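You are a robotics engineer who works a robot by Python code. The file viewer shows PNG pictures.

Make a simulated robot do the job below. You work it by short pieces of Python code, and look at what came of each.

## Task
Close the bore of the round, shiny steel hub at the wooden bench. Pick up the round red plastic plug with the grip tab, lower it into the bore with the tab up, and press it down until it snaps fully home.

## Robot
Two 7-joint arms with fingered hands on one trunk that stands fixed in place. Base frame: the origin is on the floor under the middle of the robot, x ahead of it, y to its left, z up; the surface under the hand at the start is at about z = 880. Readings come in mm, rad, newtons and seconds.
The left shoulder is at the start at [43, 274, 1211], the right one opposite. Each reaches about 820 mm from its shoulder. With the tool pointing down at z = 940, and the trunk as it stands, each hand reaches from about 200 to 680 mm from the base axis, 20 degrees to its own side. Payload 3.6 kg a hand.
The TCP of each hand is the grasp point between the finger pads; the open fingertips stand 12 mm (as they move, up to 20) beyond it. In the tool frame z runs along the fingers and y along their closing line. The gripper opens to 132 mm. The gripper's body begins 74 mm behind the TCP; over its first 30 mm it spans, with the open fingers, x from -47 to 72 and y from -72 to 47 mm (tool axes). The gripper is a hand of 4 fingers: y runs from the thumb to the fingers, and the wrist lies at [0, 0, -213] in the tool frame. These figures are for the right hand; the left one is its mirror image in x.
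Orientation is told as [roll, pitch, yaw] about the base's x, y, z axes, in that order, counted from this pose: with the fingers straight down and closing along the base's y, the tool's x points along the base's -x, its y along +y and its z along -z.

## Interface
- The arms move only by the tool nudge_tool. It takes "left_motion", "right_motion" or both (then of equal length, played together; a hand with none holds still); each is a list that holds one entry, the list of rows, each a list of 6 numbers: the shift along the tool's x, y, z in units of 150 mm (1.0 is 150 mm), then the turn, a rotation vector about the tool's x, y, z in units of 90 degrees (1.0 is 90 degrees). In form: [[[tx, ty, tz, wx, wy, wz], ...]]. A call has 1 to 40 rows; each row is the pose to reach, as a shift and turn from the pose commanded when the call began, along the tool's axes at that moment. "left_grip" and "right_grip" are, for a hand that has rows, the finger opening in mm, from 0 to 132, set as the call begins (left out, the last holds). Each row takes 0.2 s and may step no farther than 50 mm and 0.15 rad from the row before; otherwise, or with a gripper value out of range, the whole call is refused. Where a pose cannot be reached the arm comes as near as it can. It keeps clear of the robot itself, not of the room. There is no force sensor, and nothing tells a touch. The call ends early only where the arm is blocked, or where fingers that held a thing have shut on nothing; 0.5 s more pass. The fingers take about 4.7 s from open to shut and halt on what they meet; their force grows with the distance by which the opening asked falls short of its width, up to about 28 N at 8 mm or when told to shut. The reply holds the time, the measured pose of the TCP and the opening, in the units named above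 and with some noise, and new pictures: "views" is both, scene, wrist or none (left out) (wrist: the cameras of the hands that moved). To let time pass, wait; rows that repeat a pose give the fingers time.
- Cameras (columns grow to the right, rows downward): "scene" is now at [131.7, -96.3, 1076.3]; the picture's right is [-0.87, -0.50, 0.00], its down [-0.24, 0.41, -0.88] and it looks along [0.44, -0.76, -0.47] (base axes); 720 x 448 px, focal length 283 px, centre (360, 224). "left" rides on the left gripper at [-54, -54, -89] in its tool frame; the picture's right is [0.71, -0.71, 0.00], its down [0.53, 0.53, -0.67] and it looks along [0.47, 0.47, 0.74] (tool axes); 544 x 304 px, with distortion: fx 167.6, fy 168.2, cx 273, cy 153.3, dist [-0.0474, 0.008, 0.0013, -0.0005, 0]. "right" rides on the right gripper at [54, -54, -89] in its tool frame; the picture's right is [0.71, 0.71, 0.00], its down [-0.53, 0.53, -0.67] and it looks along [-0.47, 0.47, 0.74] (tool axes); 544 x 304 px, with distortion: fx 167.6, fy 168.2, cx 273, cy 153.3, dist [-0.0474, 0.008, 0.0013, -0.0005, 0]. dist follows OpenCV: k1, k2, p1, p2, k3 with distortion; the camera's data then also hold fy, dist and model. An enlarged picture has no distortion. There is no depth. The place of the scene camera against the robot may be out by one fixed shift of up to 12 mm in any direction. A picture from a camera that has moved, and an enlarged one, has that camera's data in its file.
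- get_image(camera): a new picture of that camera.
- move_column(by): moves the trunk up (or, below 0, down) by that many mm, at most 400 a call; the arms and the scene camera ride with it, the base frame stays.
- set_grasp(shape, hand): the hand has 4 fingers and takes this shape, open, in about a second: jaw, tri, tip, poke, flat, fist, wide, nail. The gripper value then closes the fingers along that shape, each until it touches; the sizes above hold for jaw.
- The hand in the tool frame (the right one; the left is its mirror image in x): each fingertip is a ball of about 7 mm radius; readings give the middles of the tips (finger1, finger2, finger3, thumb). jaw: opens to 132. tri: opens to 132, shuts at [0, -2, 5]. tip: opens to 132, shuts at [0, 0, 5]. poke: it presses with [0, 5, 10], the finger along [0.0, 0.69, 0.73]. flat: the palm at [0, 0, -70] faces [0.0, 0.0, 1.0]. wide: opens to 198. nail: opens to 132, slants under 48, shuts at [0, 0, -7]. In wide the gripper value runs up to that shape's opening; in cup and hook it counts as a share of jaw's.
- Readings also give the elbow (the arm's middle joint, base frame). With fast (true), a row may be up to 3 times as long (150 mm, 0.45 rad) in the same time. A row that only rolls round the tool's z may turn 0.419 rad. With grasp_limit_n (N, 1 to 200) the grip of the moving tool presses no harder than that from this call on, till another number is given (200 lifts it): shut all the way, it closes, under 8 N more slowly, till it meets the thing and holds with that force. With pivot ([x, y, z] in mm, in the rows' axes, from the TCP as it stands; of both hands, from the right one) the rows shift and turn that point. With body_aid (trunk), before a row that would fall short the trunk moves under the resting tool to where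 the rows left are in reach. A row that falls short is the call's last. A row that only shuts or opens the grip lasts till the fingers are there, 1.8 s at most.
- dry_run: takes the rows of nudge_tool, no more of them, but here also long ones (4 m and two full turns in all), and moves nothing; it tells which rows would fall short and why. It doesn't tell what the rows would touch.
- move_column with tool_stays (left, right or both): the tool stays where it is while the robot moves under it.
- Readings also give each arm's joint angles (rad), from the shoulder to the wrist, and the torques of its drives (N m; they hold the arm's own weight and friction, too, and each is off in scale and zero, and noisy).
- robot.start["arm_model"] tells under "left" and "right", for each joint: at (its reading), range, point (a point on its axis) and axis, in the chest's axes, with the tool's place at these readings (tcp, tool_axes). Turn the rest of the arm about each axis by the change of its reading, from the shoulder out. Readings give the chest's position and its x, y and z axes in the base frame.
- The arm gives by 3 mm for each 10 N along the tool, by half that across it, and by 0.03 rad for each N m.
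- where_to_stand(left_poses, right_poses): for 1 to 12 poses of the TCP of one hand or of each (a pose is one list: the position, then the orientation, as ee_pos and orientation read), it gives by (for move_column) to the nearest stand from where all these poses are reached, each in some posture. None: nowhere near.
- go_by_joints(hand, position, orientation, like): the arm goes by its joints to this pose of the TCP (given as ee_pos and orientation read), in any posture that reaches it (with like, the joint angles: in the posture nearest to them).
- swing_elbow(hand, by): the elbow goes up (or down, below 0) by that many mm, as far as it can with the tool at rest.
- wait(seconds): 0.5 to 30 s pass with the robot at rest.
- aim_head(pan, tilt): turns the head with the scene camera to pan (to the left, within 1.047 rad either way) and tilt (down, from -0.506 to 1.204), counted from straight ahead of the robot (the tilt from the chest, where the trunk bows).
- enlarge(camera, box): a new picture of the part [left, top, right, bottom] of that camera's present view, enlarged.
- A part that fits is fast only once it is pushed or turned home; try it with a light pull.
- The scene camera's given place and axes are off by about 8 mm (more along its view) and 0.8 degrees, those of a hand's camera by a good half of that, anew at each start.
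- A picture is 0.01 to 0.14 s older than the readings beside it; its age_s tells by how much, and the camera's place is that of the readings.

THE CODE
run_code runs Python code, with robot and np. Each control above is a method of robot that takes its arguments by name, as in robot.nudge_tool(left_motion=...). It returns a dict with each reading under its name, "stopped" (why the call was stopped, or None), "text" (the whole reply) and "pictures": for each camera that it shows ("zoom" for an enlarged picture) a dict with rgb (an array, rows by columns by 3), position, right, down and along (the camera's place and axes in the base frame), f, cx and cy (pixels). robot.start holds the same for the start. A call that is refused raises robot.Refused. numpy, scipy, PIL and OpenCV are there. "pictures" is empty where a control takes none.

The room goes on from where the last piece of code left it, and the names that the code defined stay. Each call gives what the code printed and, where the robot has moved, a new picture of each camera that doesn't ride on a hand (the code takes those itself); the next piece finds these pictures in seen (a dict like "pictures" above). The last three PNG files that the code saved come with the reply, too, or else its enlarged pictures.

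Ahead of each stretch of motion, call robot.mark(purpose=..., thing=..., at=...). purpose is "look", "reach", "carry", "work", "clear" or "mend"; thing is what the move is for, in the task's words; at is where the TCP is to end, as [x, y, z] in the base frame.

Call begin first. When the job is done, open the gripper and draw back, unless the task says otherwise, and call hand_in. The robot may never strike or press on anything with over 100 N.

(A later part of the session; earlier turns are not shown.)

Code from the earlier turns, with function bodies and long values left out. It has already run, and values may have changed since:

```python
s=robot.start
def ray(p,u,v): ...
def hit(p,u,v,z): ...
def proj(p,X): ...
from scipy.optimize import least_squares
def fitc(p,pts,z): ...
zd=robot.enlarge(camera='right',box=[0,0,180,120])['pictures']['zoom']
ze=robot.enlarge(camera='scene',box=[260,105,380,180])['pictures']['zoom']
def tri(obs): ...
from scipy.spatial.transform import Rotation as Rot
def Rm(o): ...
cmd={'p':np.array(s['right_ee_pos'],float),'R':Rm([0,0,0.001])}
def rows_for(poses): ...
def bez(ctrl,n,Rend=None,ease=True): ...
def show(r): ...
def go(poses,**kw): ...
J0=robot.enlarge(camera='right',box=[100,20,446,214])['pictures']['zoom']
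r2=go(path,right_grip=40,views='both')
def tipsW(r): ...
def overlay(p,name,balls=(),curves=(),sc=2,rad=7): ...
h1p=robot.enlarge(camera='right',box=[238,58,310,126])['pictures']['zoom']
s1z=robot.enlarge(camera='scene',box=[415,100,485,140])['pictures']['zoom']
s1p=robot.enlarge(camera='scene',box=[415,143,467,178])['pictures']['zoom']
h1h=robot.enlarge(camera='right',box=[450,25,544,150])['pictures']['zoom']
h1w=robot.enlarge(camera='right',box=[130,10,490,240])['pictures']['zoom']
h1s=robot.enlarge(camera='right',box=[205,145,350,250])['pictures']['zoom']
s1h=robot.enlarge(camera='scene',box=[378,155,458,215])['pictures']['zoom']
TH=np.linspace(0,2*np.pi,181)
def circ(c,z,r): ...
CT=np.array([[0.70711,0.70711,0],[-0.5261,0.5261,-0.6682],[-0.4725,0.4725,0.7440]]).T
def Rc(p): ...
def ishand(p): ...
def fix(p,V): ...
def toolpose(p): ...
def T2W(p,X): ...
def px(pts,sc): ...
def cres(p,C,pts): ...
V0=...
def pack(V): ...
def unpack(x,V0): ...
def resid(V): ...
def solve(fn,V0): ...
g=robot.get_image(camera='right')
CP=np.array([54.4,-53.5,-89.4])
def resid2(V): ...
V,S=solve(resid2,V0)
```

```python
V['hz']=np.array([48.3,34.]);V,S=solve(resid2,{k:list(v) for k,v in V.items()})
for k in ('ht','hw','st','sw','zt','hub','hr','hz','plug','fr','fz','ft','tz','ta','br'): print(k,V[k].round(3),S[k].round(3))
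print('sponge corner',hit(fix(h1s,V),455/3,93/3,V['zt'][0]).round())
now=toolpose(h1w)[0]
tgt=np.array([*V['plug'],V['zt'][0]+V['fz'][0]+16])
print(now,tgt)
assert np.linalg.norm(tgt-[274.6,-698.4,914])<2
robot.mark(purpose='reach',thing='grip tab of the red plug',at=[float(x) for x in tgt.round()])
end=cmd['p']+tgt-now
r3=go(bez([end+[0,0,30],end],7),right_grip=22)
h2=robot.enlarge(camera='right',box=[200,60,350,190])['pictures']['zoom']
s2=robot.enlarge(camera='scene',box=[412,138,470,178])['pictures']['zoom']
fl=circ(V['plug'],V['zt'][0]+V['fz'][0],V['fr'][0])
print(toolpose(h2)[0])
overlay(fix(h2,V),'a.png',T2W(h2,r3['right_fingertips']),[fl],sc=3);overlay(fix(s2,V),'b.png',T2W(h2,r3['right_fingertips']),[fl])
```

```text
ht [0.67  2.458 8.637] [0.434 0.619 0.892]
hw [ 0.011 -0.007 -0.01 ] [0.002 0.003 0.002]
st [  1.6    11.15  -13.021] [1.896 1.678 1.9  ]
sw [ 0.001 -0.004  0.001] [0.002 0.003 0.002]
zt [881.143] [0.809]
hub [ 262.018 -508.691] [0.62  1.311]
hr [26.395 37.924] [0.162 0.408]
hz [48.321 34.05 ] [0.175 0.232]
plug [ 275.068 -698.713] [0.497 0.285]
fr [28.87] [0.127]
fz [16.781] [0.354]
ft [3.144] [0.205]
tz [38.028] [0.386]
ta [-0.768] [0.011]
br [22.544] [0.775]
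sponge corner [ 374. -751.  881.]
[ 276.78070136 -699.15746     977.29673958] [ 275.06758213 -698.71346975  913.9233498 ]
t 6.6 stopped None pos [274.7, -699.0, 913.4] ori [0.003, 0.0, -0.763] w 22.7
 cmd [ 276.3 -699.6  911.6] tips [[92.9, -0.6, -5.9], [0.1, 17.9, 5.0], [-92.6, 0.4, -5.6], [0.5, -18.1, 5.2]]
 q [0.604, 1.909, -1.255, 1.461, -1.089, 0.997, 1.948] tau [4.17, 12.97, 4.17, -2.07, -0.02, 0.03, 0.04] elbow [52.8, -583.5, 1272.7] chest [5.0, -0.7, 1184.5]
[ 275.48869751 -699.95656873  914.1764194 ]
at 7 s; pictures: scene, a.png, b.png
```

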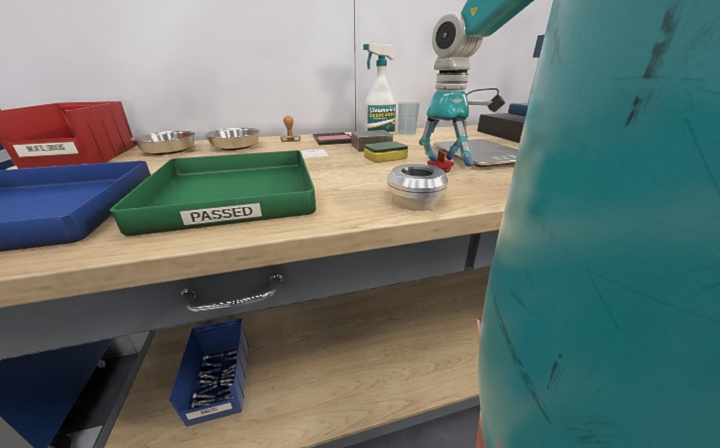

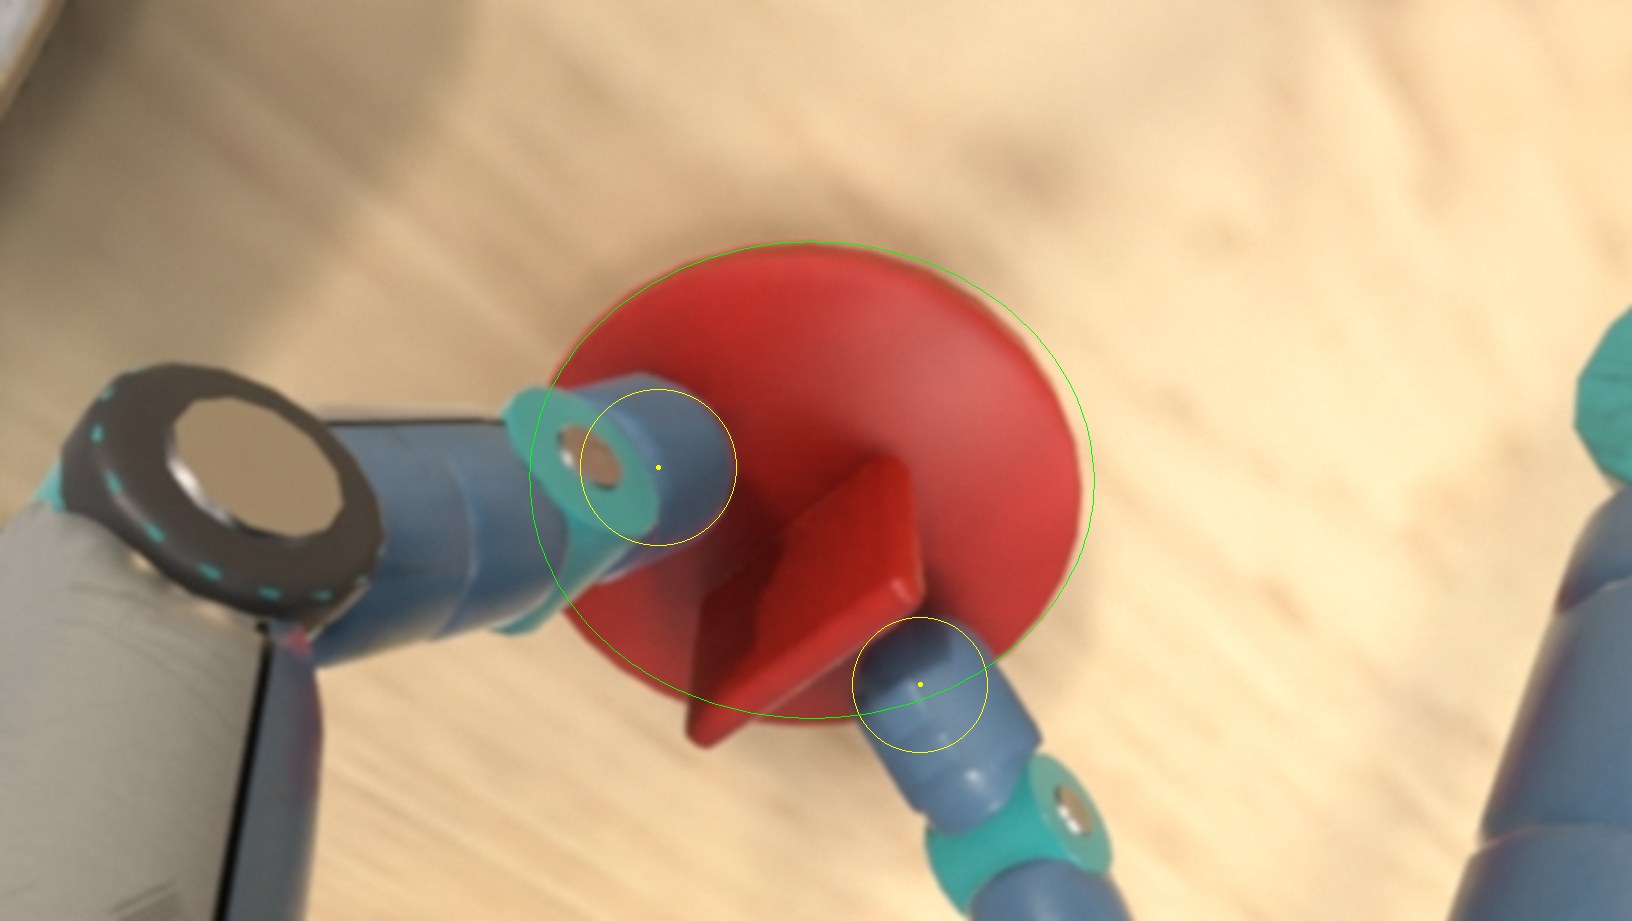

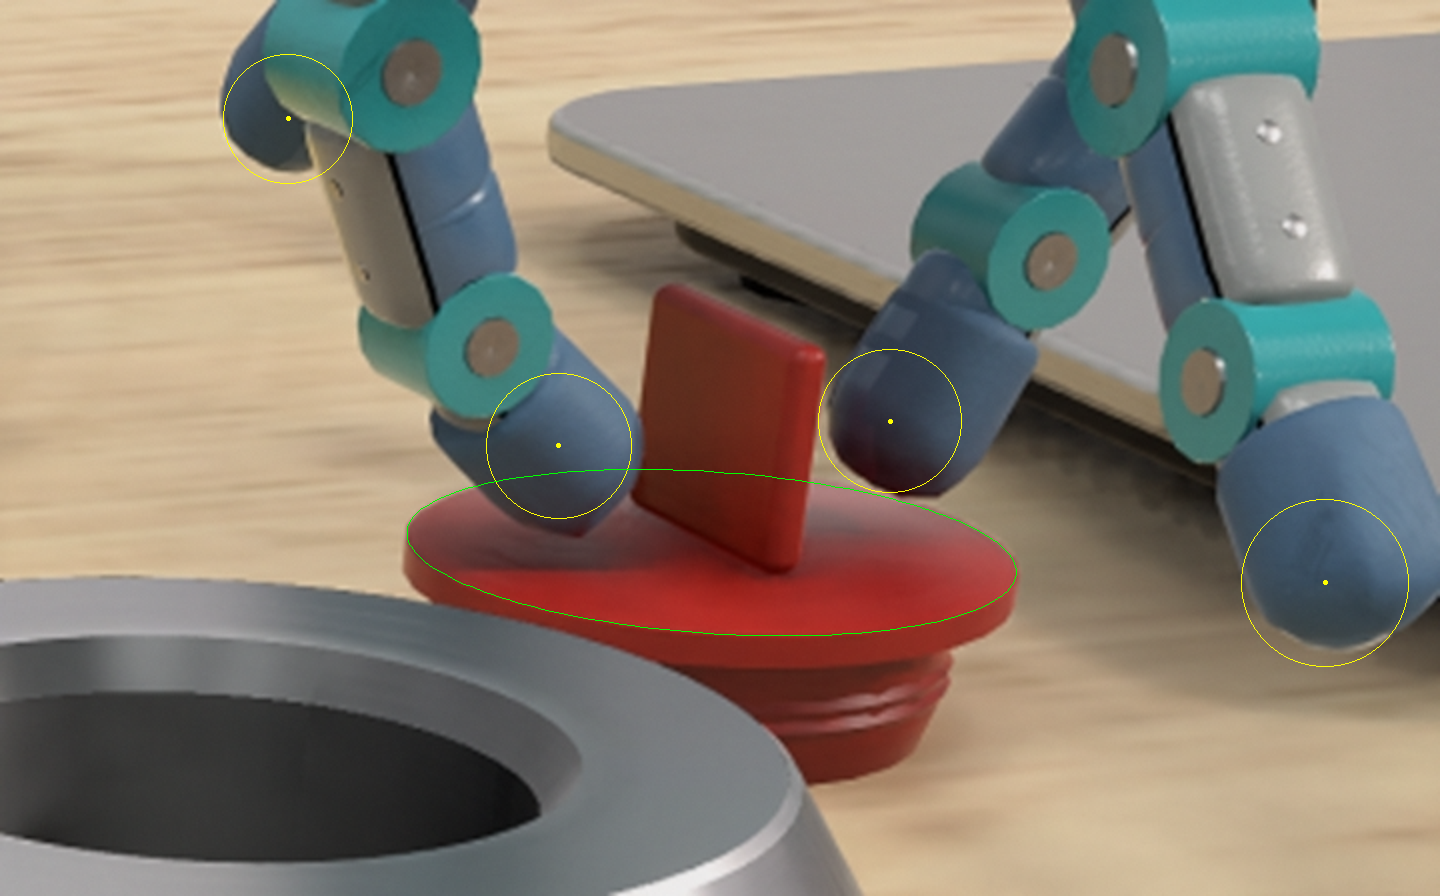

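```python
r4=go([(cmd['p'],cmd['R'])],right_grip=0)
h3=robot.enlarge(camera='right',box=[200,60,350,190])['pictures']['zoom']
s3=robot.enlarge(camera='scene',box=[412,138,470,178])['pictures']['zoom']
print(toolpose(h3)[0])
overlay(fix(h3,V),'a.png',T2W(h3,r4['right_fingertips']),[fl],sc=3);overlay(fix(s3,V),'b.png',T2W(h3,r4['right_fingertips']),[fl])
```

```text
t 7.9 stopped None pos [274.7, -699.0, 913.6] ori [0.003, 0.0, -0.763] w 0.0
 cmd [ 276.3 -699.6  911.6] tips [[90.1, -0.8, -3.4], [0.4, 5.2, 5.1], [-90.5, -0.1, -4.2], [0.5, -6.6, 4.0]]
 q [0.604, 1.911, -1.253, 1.463, -1.089, 0.998, 1.948] tau [4.08, 12.01, 4.0, -2.42, -0.04, -0.04, 0.02] elbow [55.2, -582.5, 1274.5] chest [5.1, -0.8, 1184.5]
[ 275.37658714 -700.05627164  914.37671649]
at 8 s; pictures: scene, a.png, b.png
```

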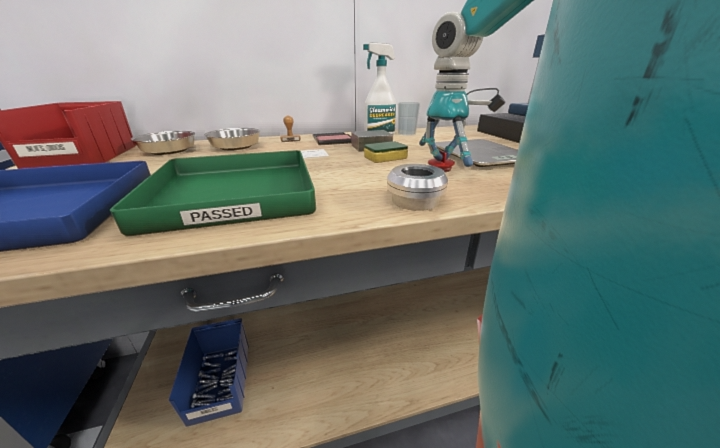

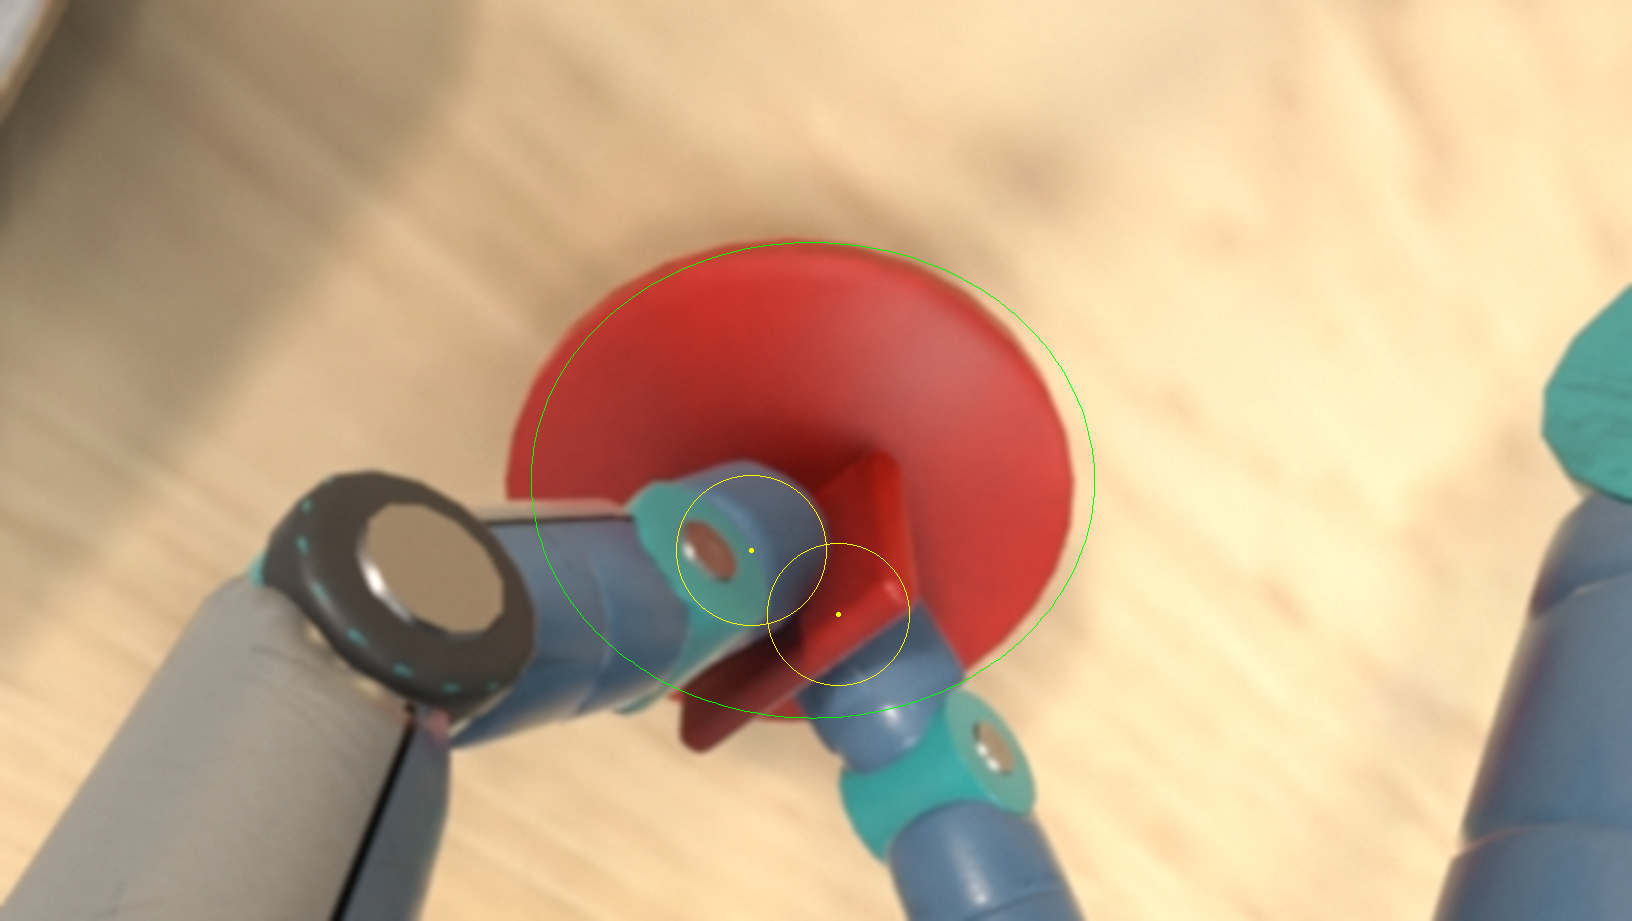

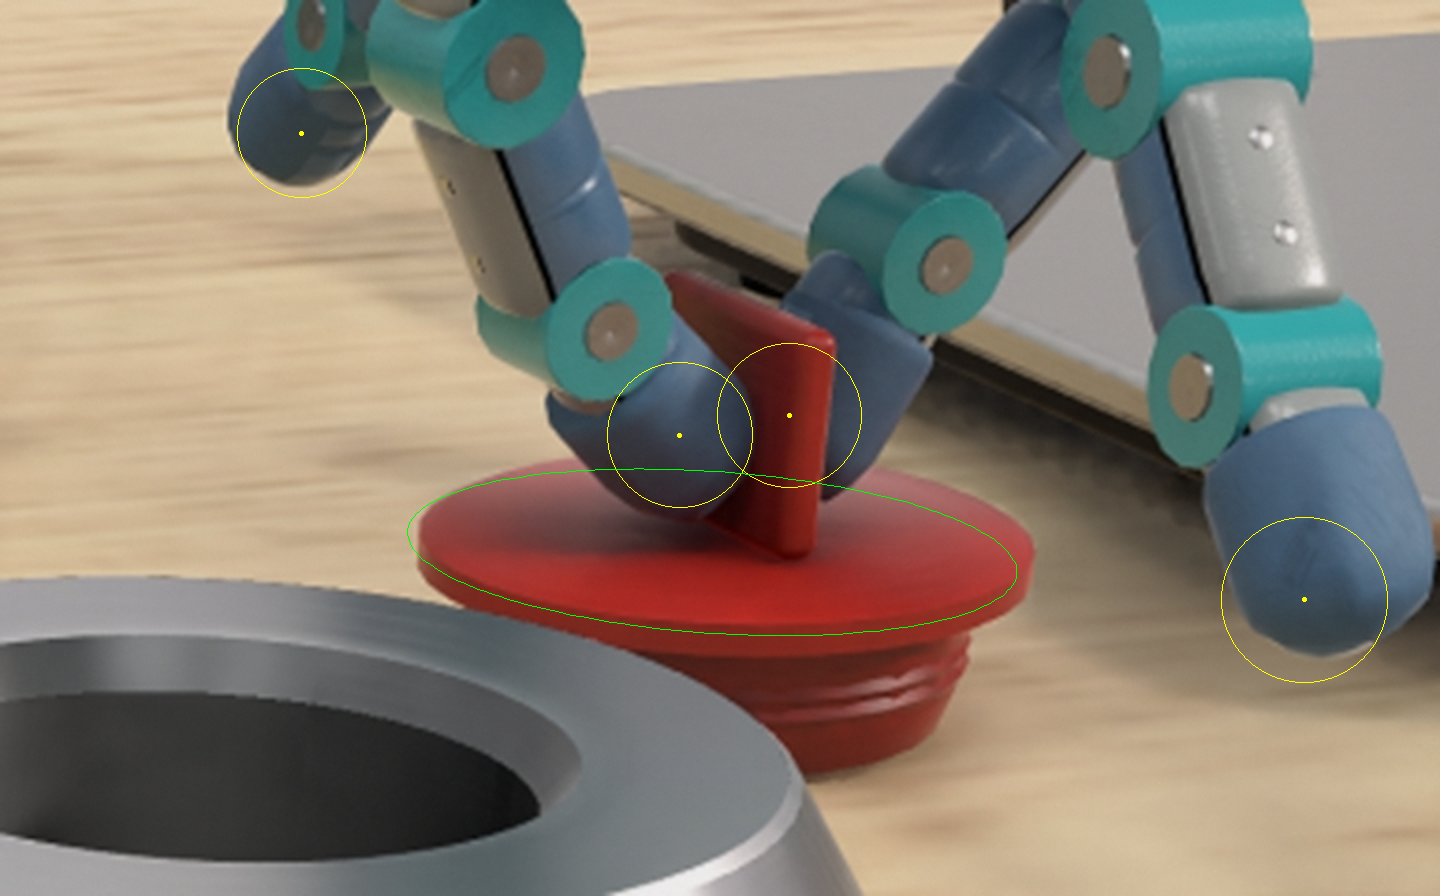

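```python
end=np.array([264.0,-508.3,974.])
path=bez([[276.3,-699.6,1010],[270,-620,1010],[264,-508.3,1010],end],13)
print(np.array([p for p,_ in path]).round())
print(robot.dry_run(right_motion=rows_for(path+[(end-[0,0,45],cmd['R'])]))['text'])
robot.mark(purpose='carry',thing='red plug to the bore of the steel hub',at=[263,-508,958])
r5=go(path)
h4=robot.enlarge(camera='right',box=[195,45,355,190])['pictures']['zoom']
s4=robot.enlarge(camera='scene',box=[380,132,460,192])['pictures']['zoom']
print(toolpose(h4)[0])
zt=V['zt'][0]
hc=[circ(V['hub'],zt+52,V['hr'][0]),circ(V['hub'],zt+V['hz'][0],24),circ(V['hub'],zt+V['hz'][1],48)]
overlay(fix(h4,V),'a.png',[],hc,sc=3);overlay(fix(s4,V),'b.png',T2W(h4,r5['right_fingertips']),hc)
```

```text
[[ 276. -700.  915.]
 [ 276. -699.  926.]
 [ 276. -696.  943.]
 [ 275. -686.  964.]
 [ 274. -667.  983.]
 [ 272. -640.  996.]
 [ 270. -609. 1002.]
 [ 268. -580. 1003.]
 [ 267. -552. 1000.]
 [ 265. -530.  995.]
 [ 264. -515.  987.]
 [ 264. -509.  978.]
 [ 264. -508.  974.]]
every row is in reach
right fingertips at the last pose, as now bent (base frame): [[198.0, -446.0, 935.0], [266.0, -505.0, 926.0], [328.0, -571.0, 935.0], [259.0, -513.0, 927.0]]
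t 10.8 stopped None pos [263.7, -508.1, 975.9] ori [0.003, 0.0, -0.765] w 0.1
 cmd [ 264.  -508.3  974. ] tips [[81.1, 0.3, 2.4], [0.4, 5.2, 5.1], [-80.8, 0.2, 2.1], [0.4, -5.5, 4.6]]
 q [0.674, 2.138, -1.049, 2.22, -1.311, 1.031, 2.648] tau [3.27, 8.89, 4.09, -1.51, 0.01, 0.0, 0.0] elbow [14.5, -559.5, 1332.5] chest [3.4, -0.4, 1183.2]
[ 263.60405224 -507.76653583  975.90781029]
at 11 s; pictures: scene, a.png, b.png
```

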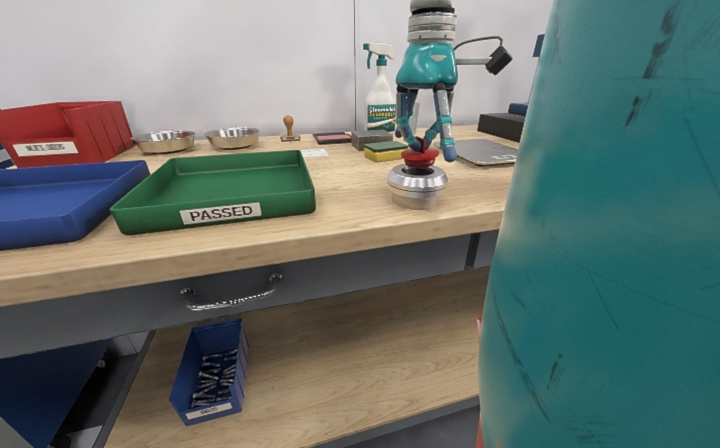

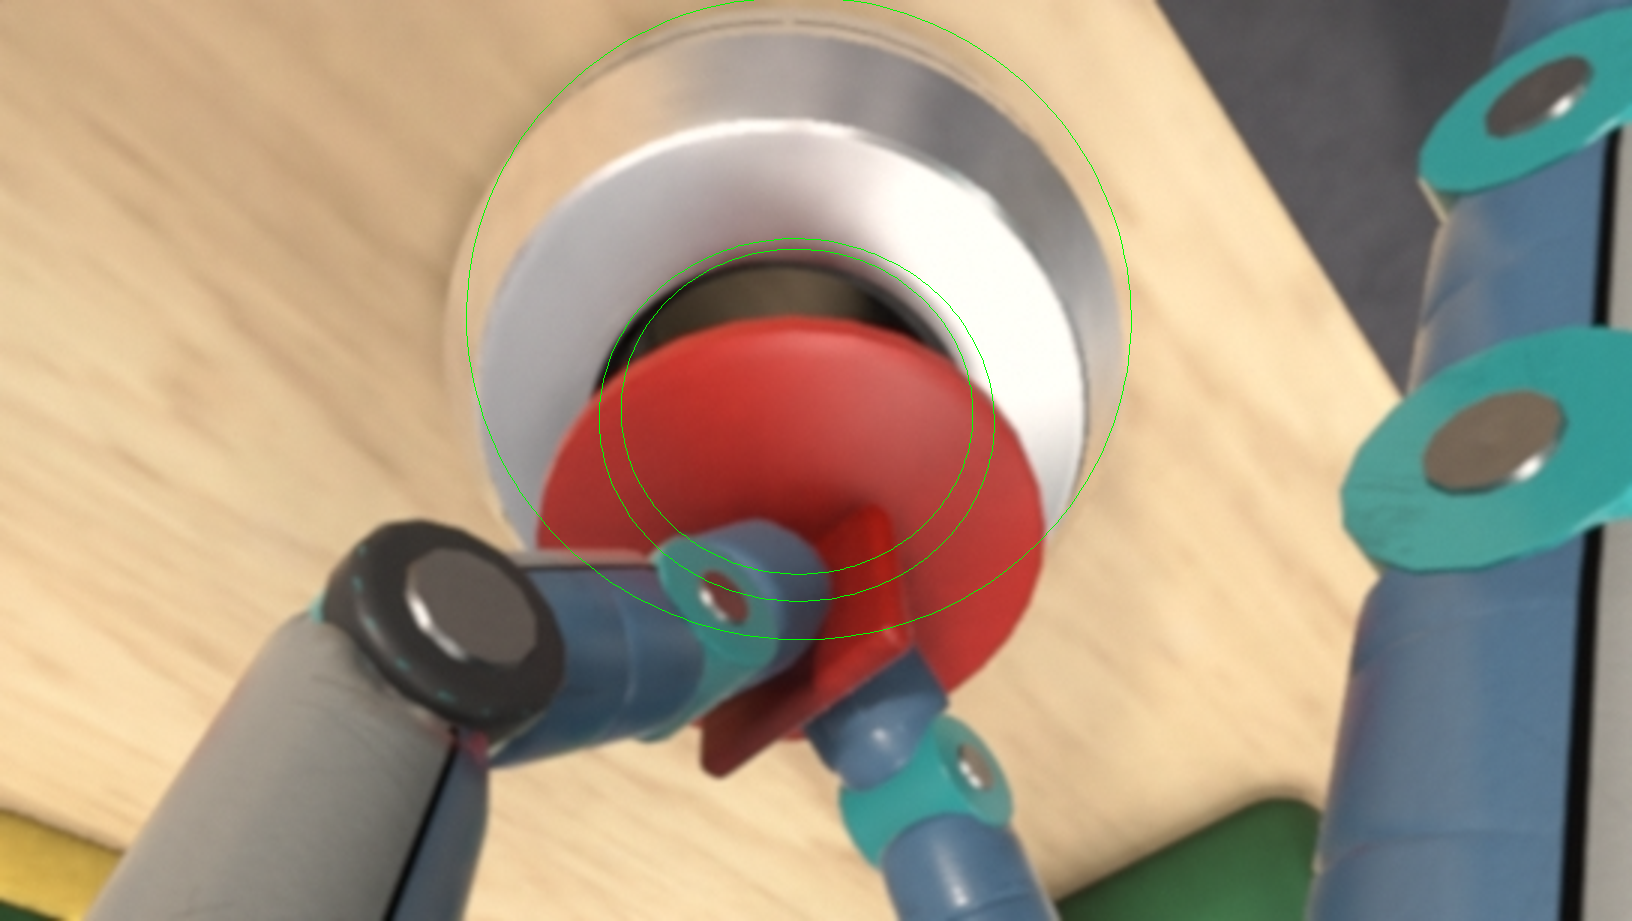

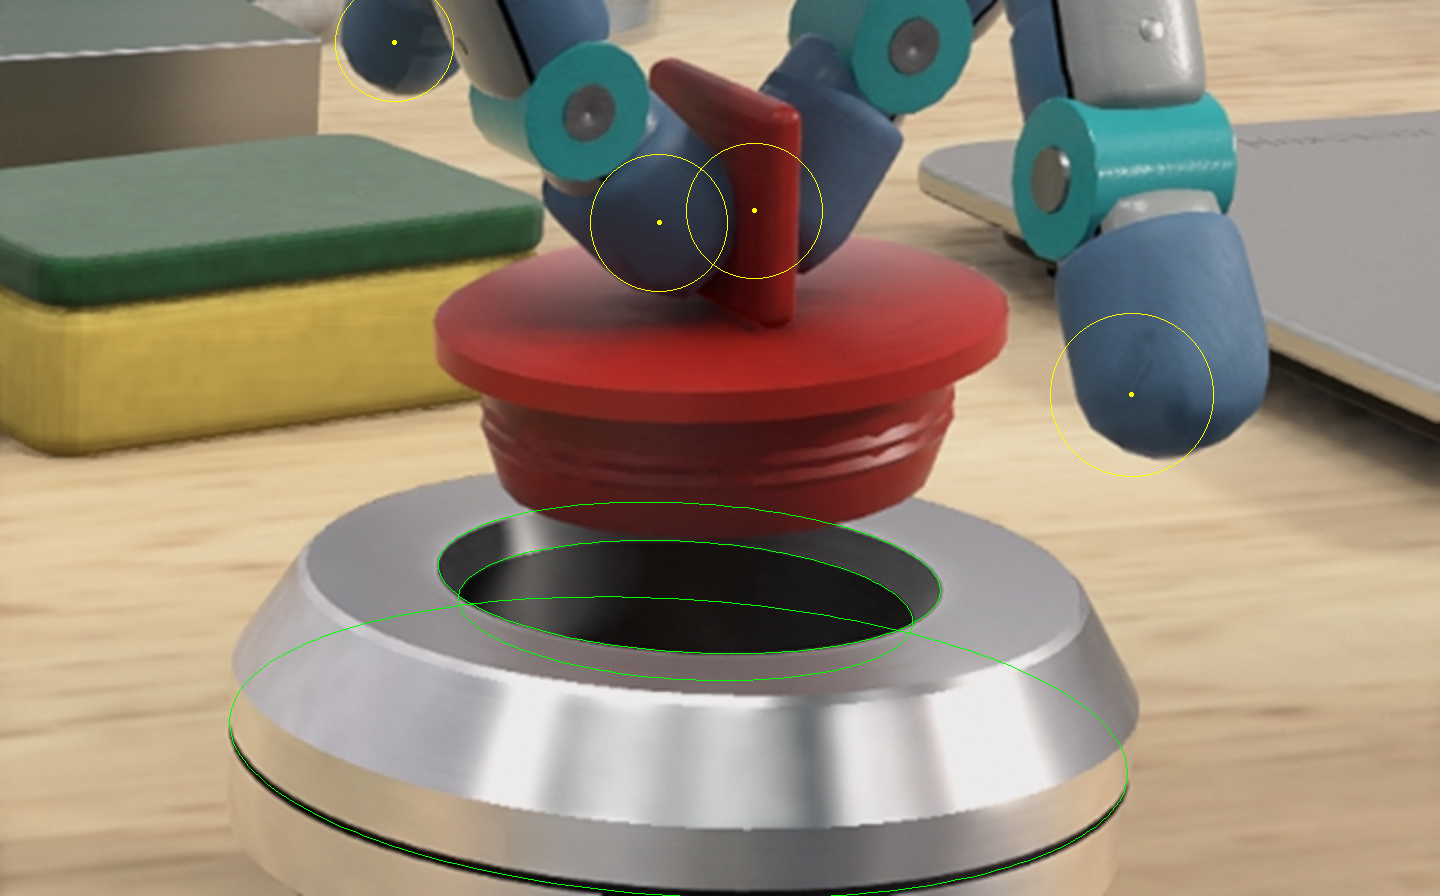

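```python
def pcirc(c,tilt,dz,r):
    R=Rot.from_rotvec([tilt[0],tilt[1],0]).as_matrix()
    return np.array(c)+np.c_[r*np.cos(TH),r*np.sin(TH),np.full_like(TH,dz)]@R.T
def shift(p,e):
    q=dict(p);q['position']=np.array(p['position'])+e[:3]
    if len(e)>3:
        R=Rot.from_rotvec(e[3:]).as_matrix()
        for k in('right','down','along'): q[k]=R@np.array(p[k])
    return q
V1={k:list(v) for k,v in V.items()}
V1.update(pc=[262,-508,961],pt=[0.,0.],e4=[0.]*6,es=[0.]*6,pa=[-0.77],dc=[19,-8],tc=[15,-12])
def resid3(V):
    R=resid2(V)
    H=shift(fix(h4,V),V['e4']);Sx=shift(fix(s4,V),V['es'])
    def Cc(n,p,C,uv,sc,sig): R[n]=cres(p,C,px(uv,sc))/sig
    def P(n,p,X,uv,sc,sig): R[n]=((proj(p,X)-px(uv,sc))/sig).ravel()
    R['e4']=np.r_[V['e4'][:3]/1.5,V['e4'][3:]/0.004,V['es'][:3]/0.5,V['es'][3:]/0.001]
    zt=V['zt'][0];h=V['hub'];fr=V['fr'][0];ft=V['ft'][0];c=V['pc'];t=V['pt']
    Cc('g1',H,circ(h,zt+V['hz'][1],48),[(790,21),(700,30),(900,38),(980,77)],3,1)
    Cc('g2',H,circ(h,zt+52,V['hr'][0]),[(780,262),(700,277),(630,327),(597,385),(880,285),(945,343)],3,1)
    U=np.vstack([proj(H,circ(h,zt+zz,48)) for zz in (26,34,40.5)])
    R['g3']=(np.array([U[:,0].min(),U[:,0].max()])-(np.array([445,1121])/3-0.5))/0.7
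    Cc('g4',H,pcirc(c,t,-ft,fr),[(795,316),(700,331),(900,334)],3,1)
    Cc('g5',H,pcirc(c,t,0,fr),[(550,468),(536,540),(1030,465),(1045,540),(1020,625),(960,688),(800,740)],3,1)
    Cc('g6',Sx,pcirc(c,t,0,fr),[(434,322),(460,285),(520,258),(575,246),(860,238),(940,256),(990,282),(1008,308),(980,350),(900,378),(800,391),(700,393),(600,387),(500,367),(450,343)],2,1)
    Cc('g7',Sx,pcirc(c,t,-ft,fr),[(434,352),(470,384),(560,410),(700,421),(820,415),(920,398),(985,370),(1007,335)],2,1)
    Cc('g8',Sx,pcirc(c,t,-V['fz'][0],V['br'][0]),[(500,487),(530,510),(600,530),(710,539),(820,528),(890,507),(925,478)],2,1.5)
    Cc('g9',Sx,circ(h,zt+52,V['hr'][0]),[(438,565),(941,590),(720,654),(500,620),(880,636),(500,517),(880,538)],2,1)
    Rp=Rot.from_rotvec([t[0],t[1],0]).as_matrix();e=np.array([np.cos(V['pa'][0]),np.sin(V['pa'][0]),0])*V['tl'][0];up=np.array([0,0,V['tz'][0]-V['fz'][0]])
    TT=[c+Rp@(up+e),c+Rp@(up-e)]
    P('t3',Sx,TT,[(668,78),(781,122)],2,1.5);P('t4',H,TT,[(718,759),(890,637)],3,1.5)
    wd=V['wd'][0];wt=V['wt'][0]
    X=[[wd,*V['dc']],[wt,-V['tc'][0],V['tc'][1]]]
    P('k1',fix(h4,V),T2W(h4,X),[(976,767),(725,596)],3,0.8)
    P('k2',Sx,T2W(shift(h4,V['e4']),X),[(591,113),(915,45)],2,1.5)
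    return R
V2,S2=solve(resid3,V1)
for k in ('ht','hw','st','sw','zt','hub','hr','hz','plug','fr','fz','ft','tz','br','pc','pt','pa','e4','es','dc','tc'): print(k,V2[k].round(3),S2[k].round(3))
for k,v in resid3(V2).items(): print(k,v.round(1))
Rp=Rot.from_rotvec([*V2['pt'],0]).as_matrix()
print('stem bottom',V2['pc']+Rp@[0,0,-V2['fz'][0]],'tcp',toolpose(shift(h4,V2['e4']))[0])
zt=V2['zt'][0]
hc=[circ(V2['hub'],zt+52,V2['hr'][0]),circ(V2['hub'],zt+V2['hz'][0],24),circ(V2['hub'],zt+V2['hz'][1],48)]
pcs=[pcirc(V2['pc'],V2['pt'],0,V2['fr'][0]),pcirc(V2['pc'],V2['pt'],-V2['ft'][0],V2['fr'][0]),pcirc(V2['pc'],V2['pt'],-V2['fz'][0],V2['br'][0])]
overlay(shift(fix(h4,V2),V2['e4']),'a.png',[],hc+pcs,sc=3);overlay(shift(fix(s4,V2),V2['es']),'b.png',[],hc+pcs)
```

```text
ht [0.937 2.224 8.654] [0.344 0.586 0.747]
hw [ 0.01  -0.01  -0.009] [0.002 0.003 0.002]
st [  1.383  10.198 -10.952] [1.66  1.326 1.503]
sw [ 0.001 -0.003  0.002] [0.001 0.003 0.002]
zt [881.249] [0.766]
hub [ 262.23  -509.475] [0.526 0.933]
hr [26.31  37.664] [0.102 0.379]
hz [48.286 34.189] [0.168 0.22 ]
plug [ 274.866 -698.8  ] [0.436 0.267]
fr [28.891] [0.085]
fz [16.8] [0.199]
ft [2.875] [0.109]
tz [38.054] [0.248]
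br [22.256] [0.324]
pc [ 261.039 -507.615  962.049] [0.517 0.88  0.77 ]
pt [-0.056  0.041] [0.003 0.003]
pa [-0.763] [0.018]
e4 [-2.207e+00  9.920e-01  6.260e-01  0.000e+00 -0.000e+00  1.000e-03] [0.664 0.956 0.486 0.003 0.003 0.004]
es [ 0.079 -0.303 -0.021  0.    -0.    -0.   ] [0.365 0.483 0.362 0.001 0.001 0.001]
dc [19.046 -7.96 ] [0.437 0.831]
tc [ 15.844 -12.348] [0.401 0.838]
pr [ 0.4  0.9  2.5  2.  -1.9 -1.8  0.2  1.5 -1.2  0.1 -0.3  0.2]
c1 [ 0.7 -0.3 -0.1 -0.7  0.   0.4  0.1  0.2 -0.1 -0.1]
c2 [-0.2  0.4 -0.3 -0.2 -0.1 -0.2  0.2  0.5  0.3  0.3]
c3 [-0.4 -0.2  0.  -0.   0.4 -0.  -0.1  0.2  0.4  0. ]
link [-0.   0.3 -0.4  0.4]
tipz [-1.1 -0.3  1.7]
p1 [ 0.   0.1 -0.   0.1  0.1  0.6]
p2 [-0.4  0.5 -0.2  0.1 -0.1 -0.8  0.2 -0.2]
p3 [-0.5 -1.1 -0.2 -0.6 -0.3 -0.7 -0.2  0.2  0.5 -0.1]
h1 [ 0.2  0.2  0.3 -0.2 -1.1 -1.3 -0.4  0.7  0.4  0.4  0.1 -0.2 -0.2 -0.2]
h2 [ 2.1  0.1 -0.8 -1.1 -1.1 -1.5 -0.8  1.1]
h3 [-0.2  0.2  0.2  0.6 -0.  -0.4 -0.6 -0.3  0.4]
h4 [-0.9 -0.1  0.4 -0.  -0.3  0.1  0. ]
h5 [ 0.9 -0.2  0.5  0.4 -0.  -0.7]
h6 [ 0.3  0.2  0.1 -0.1 -0.4 -0.1  0.1 -0.4  0.3  0.8]
f1 [-0.  -0.2  1.   0.9  0.5 -0.4 -0.6  0.  -0.   0.3  0.2 -0.2 -0.7 -0.8]
f2 [-0.   0.4  0.6  0.4  0.4  0.3  0.4]
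f3 [-0.7 -0.  -0.   0.7 -1.3 -1.  -0.6 -0.2]
f4 [-0.2 -0.2 -0.2]
f5 [-0.2 -0.1  0.2]
t1 [ 0.3 -0.5  0.1  0.1]
t2 [ 0.8 -0.4  0.2  0.1]
th [-0.5]
e [-0.   0.   0.   0.3  0.  -0.1]
e4 [-1.5  0.7  0.4  0.1 -0.1  0.3  0.2 -0.6 -0.   0.2 -0.  -0.1]
g1 [-0.4 -0.2  1.   1.8]
g2 [-0.9 -0.7 -0.7 -0.5 -0.1 -0.3]
g3 [0.3 1.4]
g4 [-0.   0.1  0.4]
g5 [ 0.5 -0.2 -0.4  0.1  0.6  0.  -1.3]
g6 [ 0.3 -0.7  0.3 -0.1  1.4  1.  -0.3 -0.1  2.3  1.9  0.6 -0.5 -0.6 -0.4
 -0.2]
g7 [ 0.6  0.1 -0.4 -1.  -0.8  0.4  0.5  0.4]
g8 [ 0.6  0.7  0.4  0.3 -0.1 -0.4 -0.9]
g9 [-0.1  0.6  0.3  1.3  0.1  0.8  0.5]
t3 [ 1.1 -1.1  0.8  1.1]
t4 [ 0.1  0.4  0.2 -1.1]
k1 [ 0.1 -0.4 -0.2  0.3]
k2 [-0.2 -0.3  0.1  0.3]
stem bottom [ 260.35277881 -508.55417902  945.29009939] tcp [ 261.43431455 -506.6575406   976.56683561]
at 11 s; pictures: a.png, b.png
```

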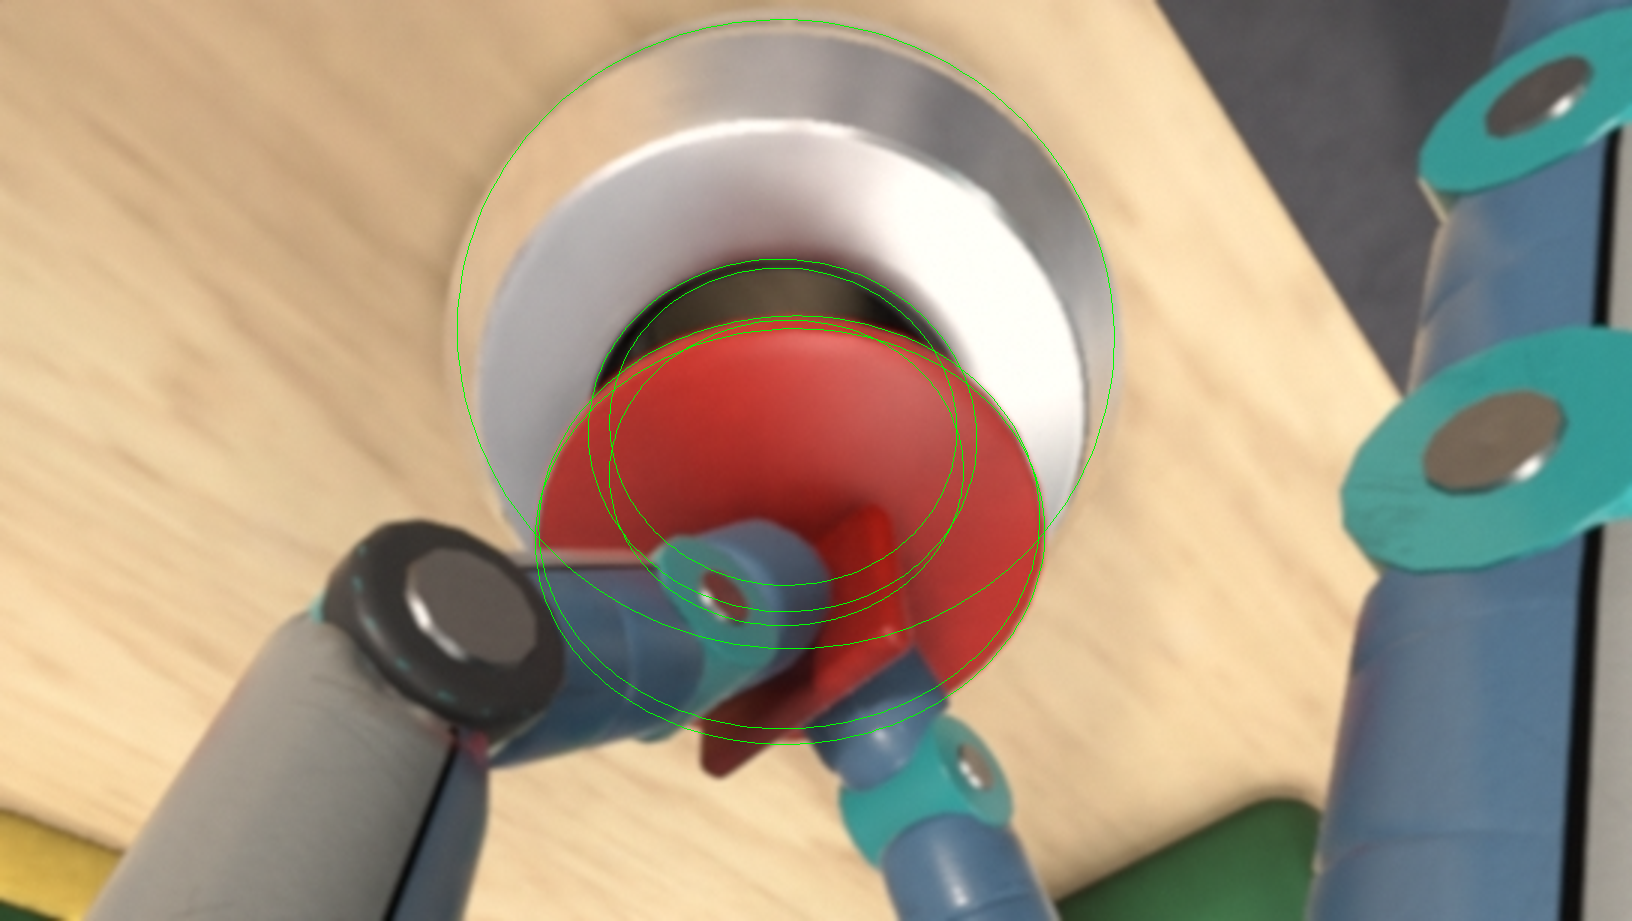

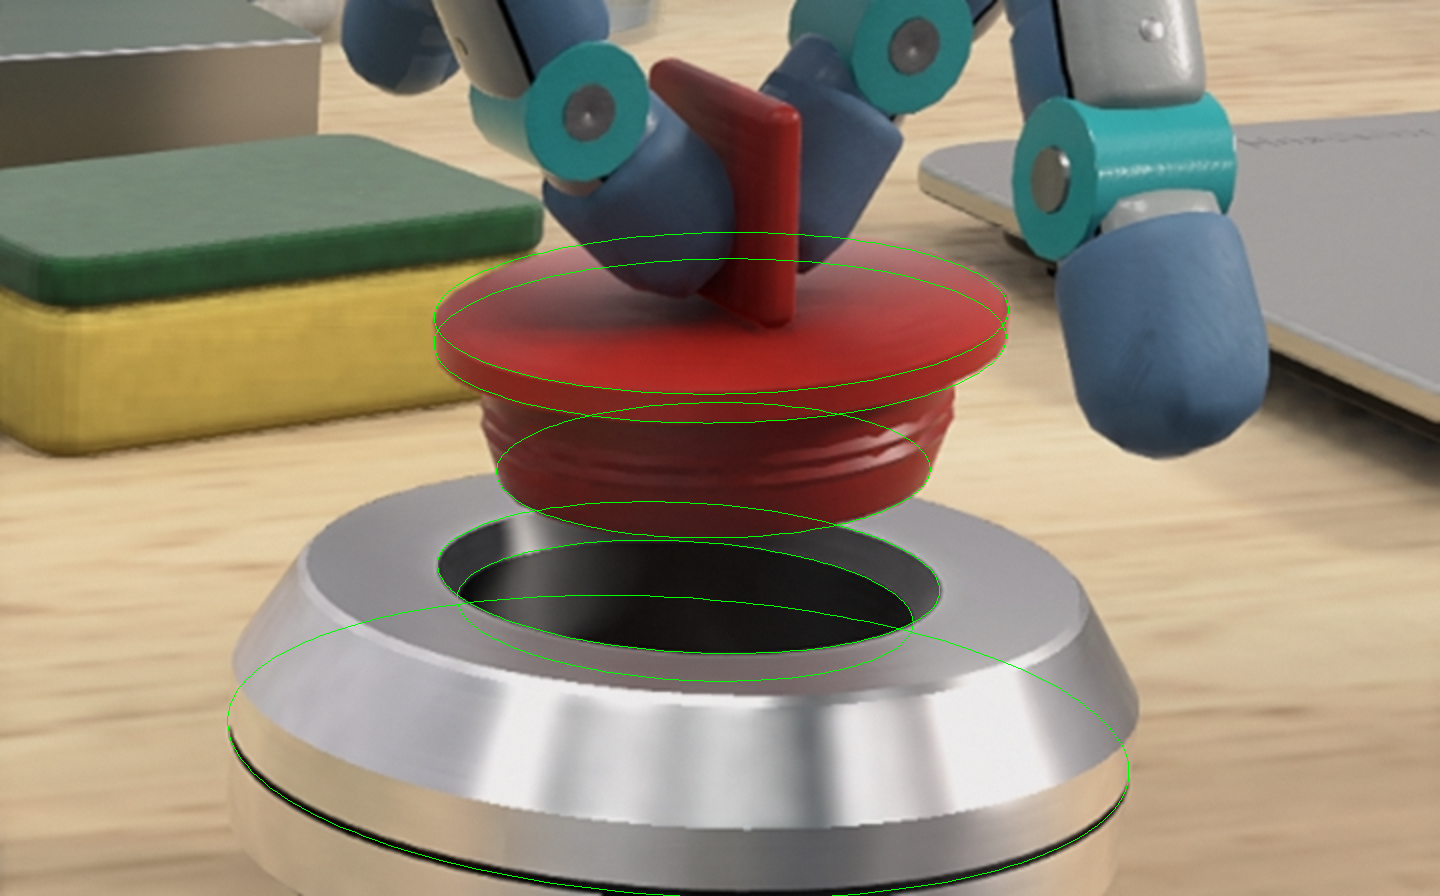

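```python
tcp=toolpose(shift(h4,V2['e4']))[0]
Rfix=Rp.T
seat_tcp=np.array([*V2['hub'],zt+52+V2['ft'][0]])+Rfix@(tcp-V2['pc'])
seat_cmd=cmd['p']+seat_tcp-tcp
print(seat_tcp,seat_cmd)
p0=cmd['p'].copy();Rs=cmd['R'].copy();end=seat_cmd+[0,0,7]
w=Rot.from_matrix(Rfix).as_rotvec()
path=[]
for a,b in zip([0.2,0.55,0.87,1,1,1,1],[0.05,0.18,0.36,0.57,0.78,0.93,1]):
    path.append((np.r_[p0[:2]+(end-p0)[:2]*a,p0[2]+(end-p0)[2]*b],Rot.from_rotvec(w*a).as_matrix()@Rs))
robot.mark(purpose='carry',thing='red plug into the bore of the steel hub',at=[float(x) for x in (end+[0,0,2]).round()])
r6=go(path)
def look(r,names=('a.png','b.png')):
    h=robot.enlarge(camera='right',box=[195,45,355,190])['pictures']['zoom']
    sx=robot.enlarge(camera='scene',box=[380,145,460,205])['pictures']['zoom']
    print(toolpose(h)[0])
    seat=[circ(V2['hub'],zt+52+V2['ft'][0],V2['fr'][0]),circ(V2['hub'],zt+52,V2['fr'][0]),hc[2]]
    overlay(shift(fix(h,V2),V2['e4']),names[0],[],seat,sc=3);overlay(shift(fix(sx,V2),V2['es']),names[1],[],seat)
    return h,sx
h5,s5=look(r6)
```

```text
[ 262.03074691 -509.33037321  950.67667973] [ 264.59643236 -510.97283261  948.10984412]
t 12.7 stopped None pos [262.4, -511.0, 958.1] ori [0.069, 0.011, -0.767] w 0.0
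 cmd [ 264.6 -511.   955.1] tips [[81.1, 0.3, 2.4], [0.4, 5.2, 5.1], [-80.8, 0.2, 2.1], [0.4, -5.5, 4.6]]
 q [0.651, 2.136, -1.117, 2.194, -1.281, 0.911, 2.574] tau [2.59, 8.89, 3.7, -1.71, -0.02, 0.17, -0.02] elbow [14.2, -559.2, 1330.9] chest [3.5, -0.2, 1183.2]
[ 264.18977233 -510.48063234  958.09555324]
at 13 s; pictures: scene, a.png, b.png
```

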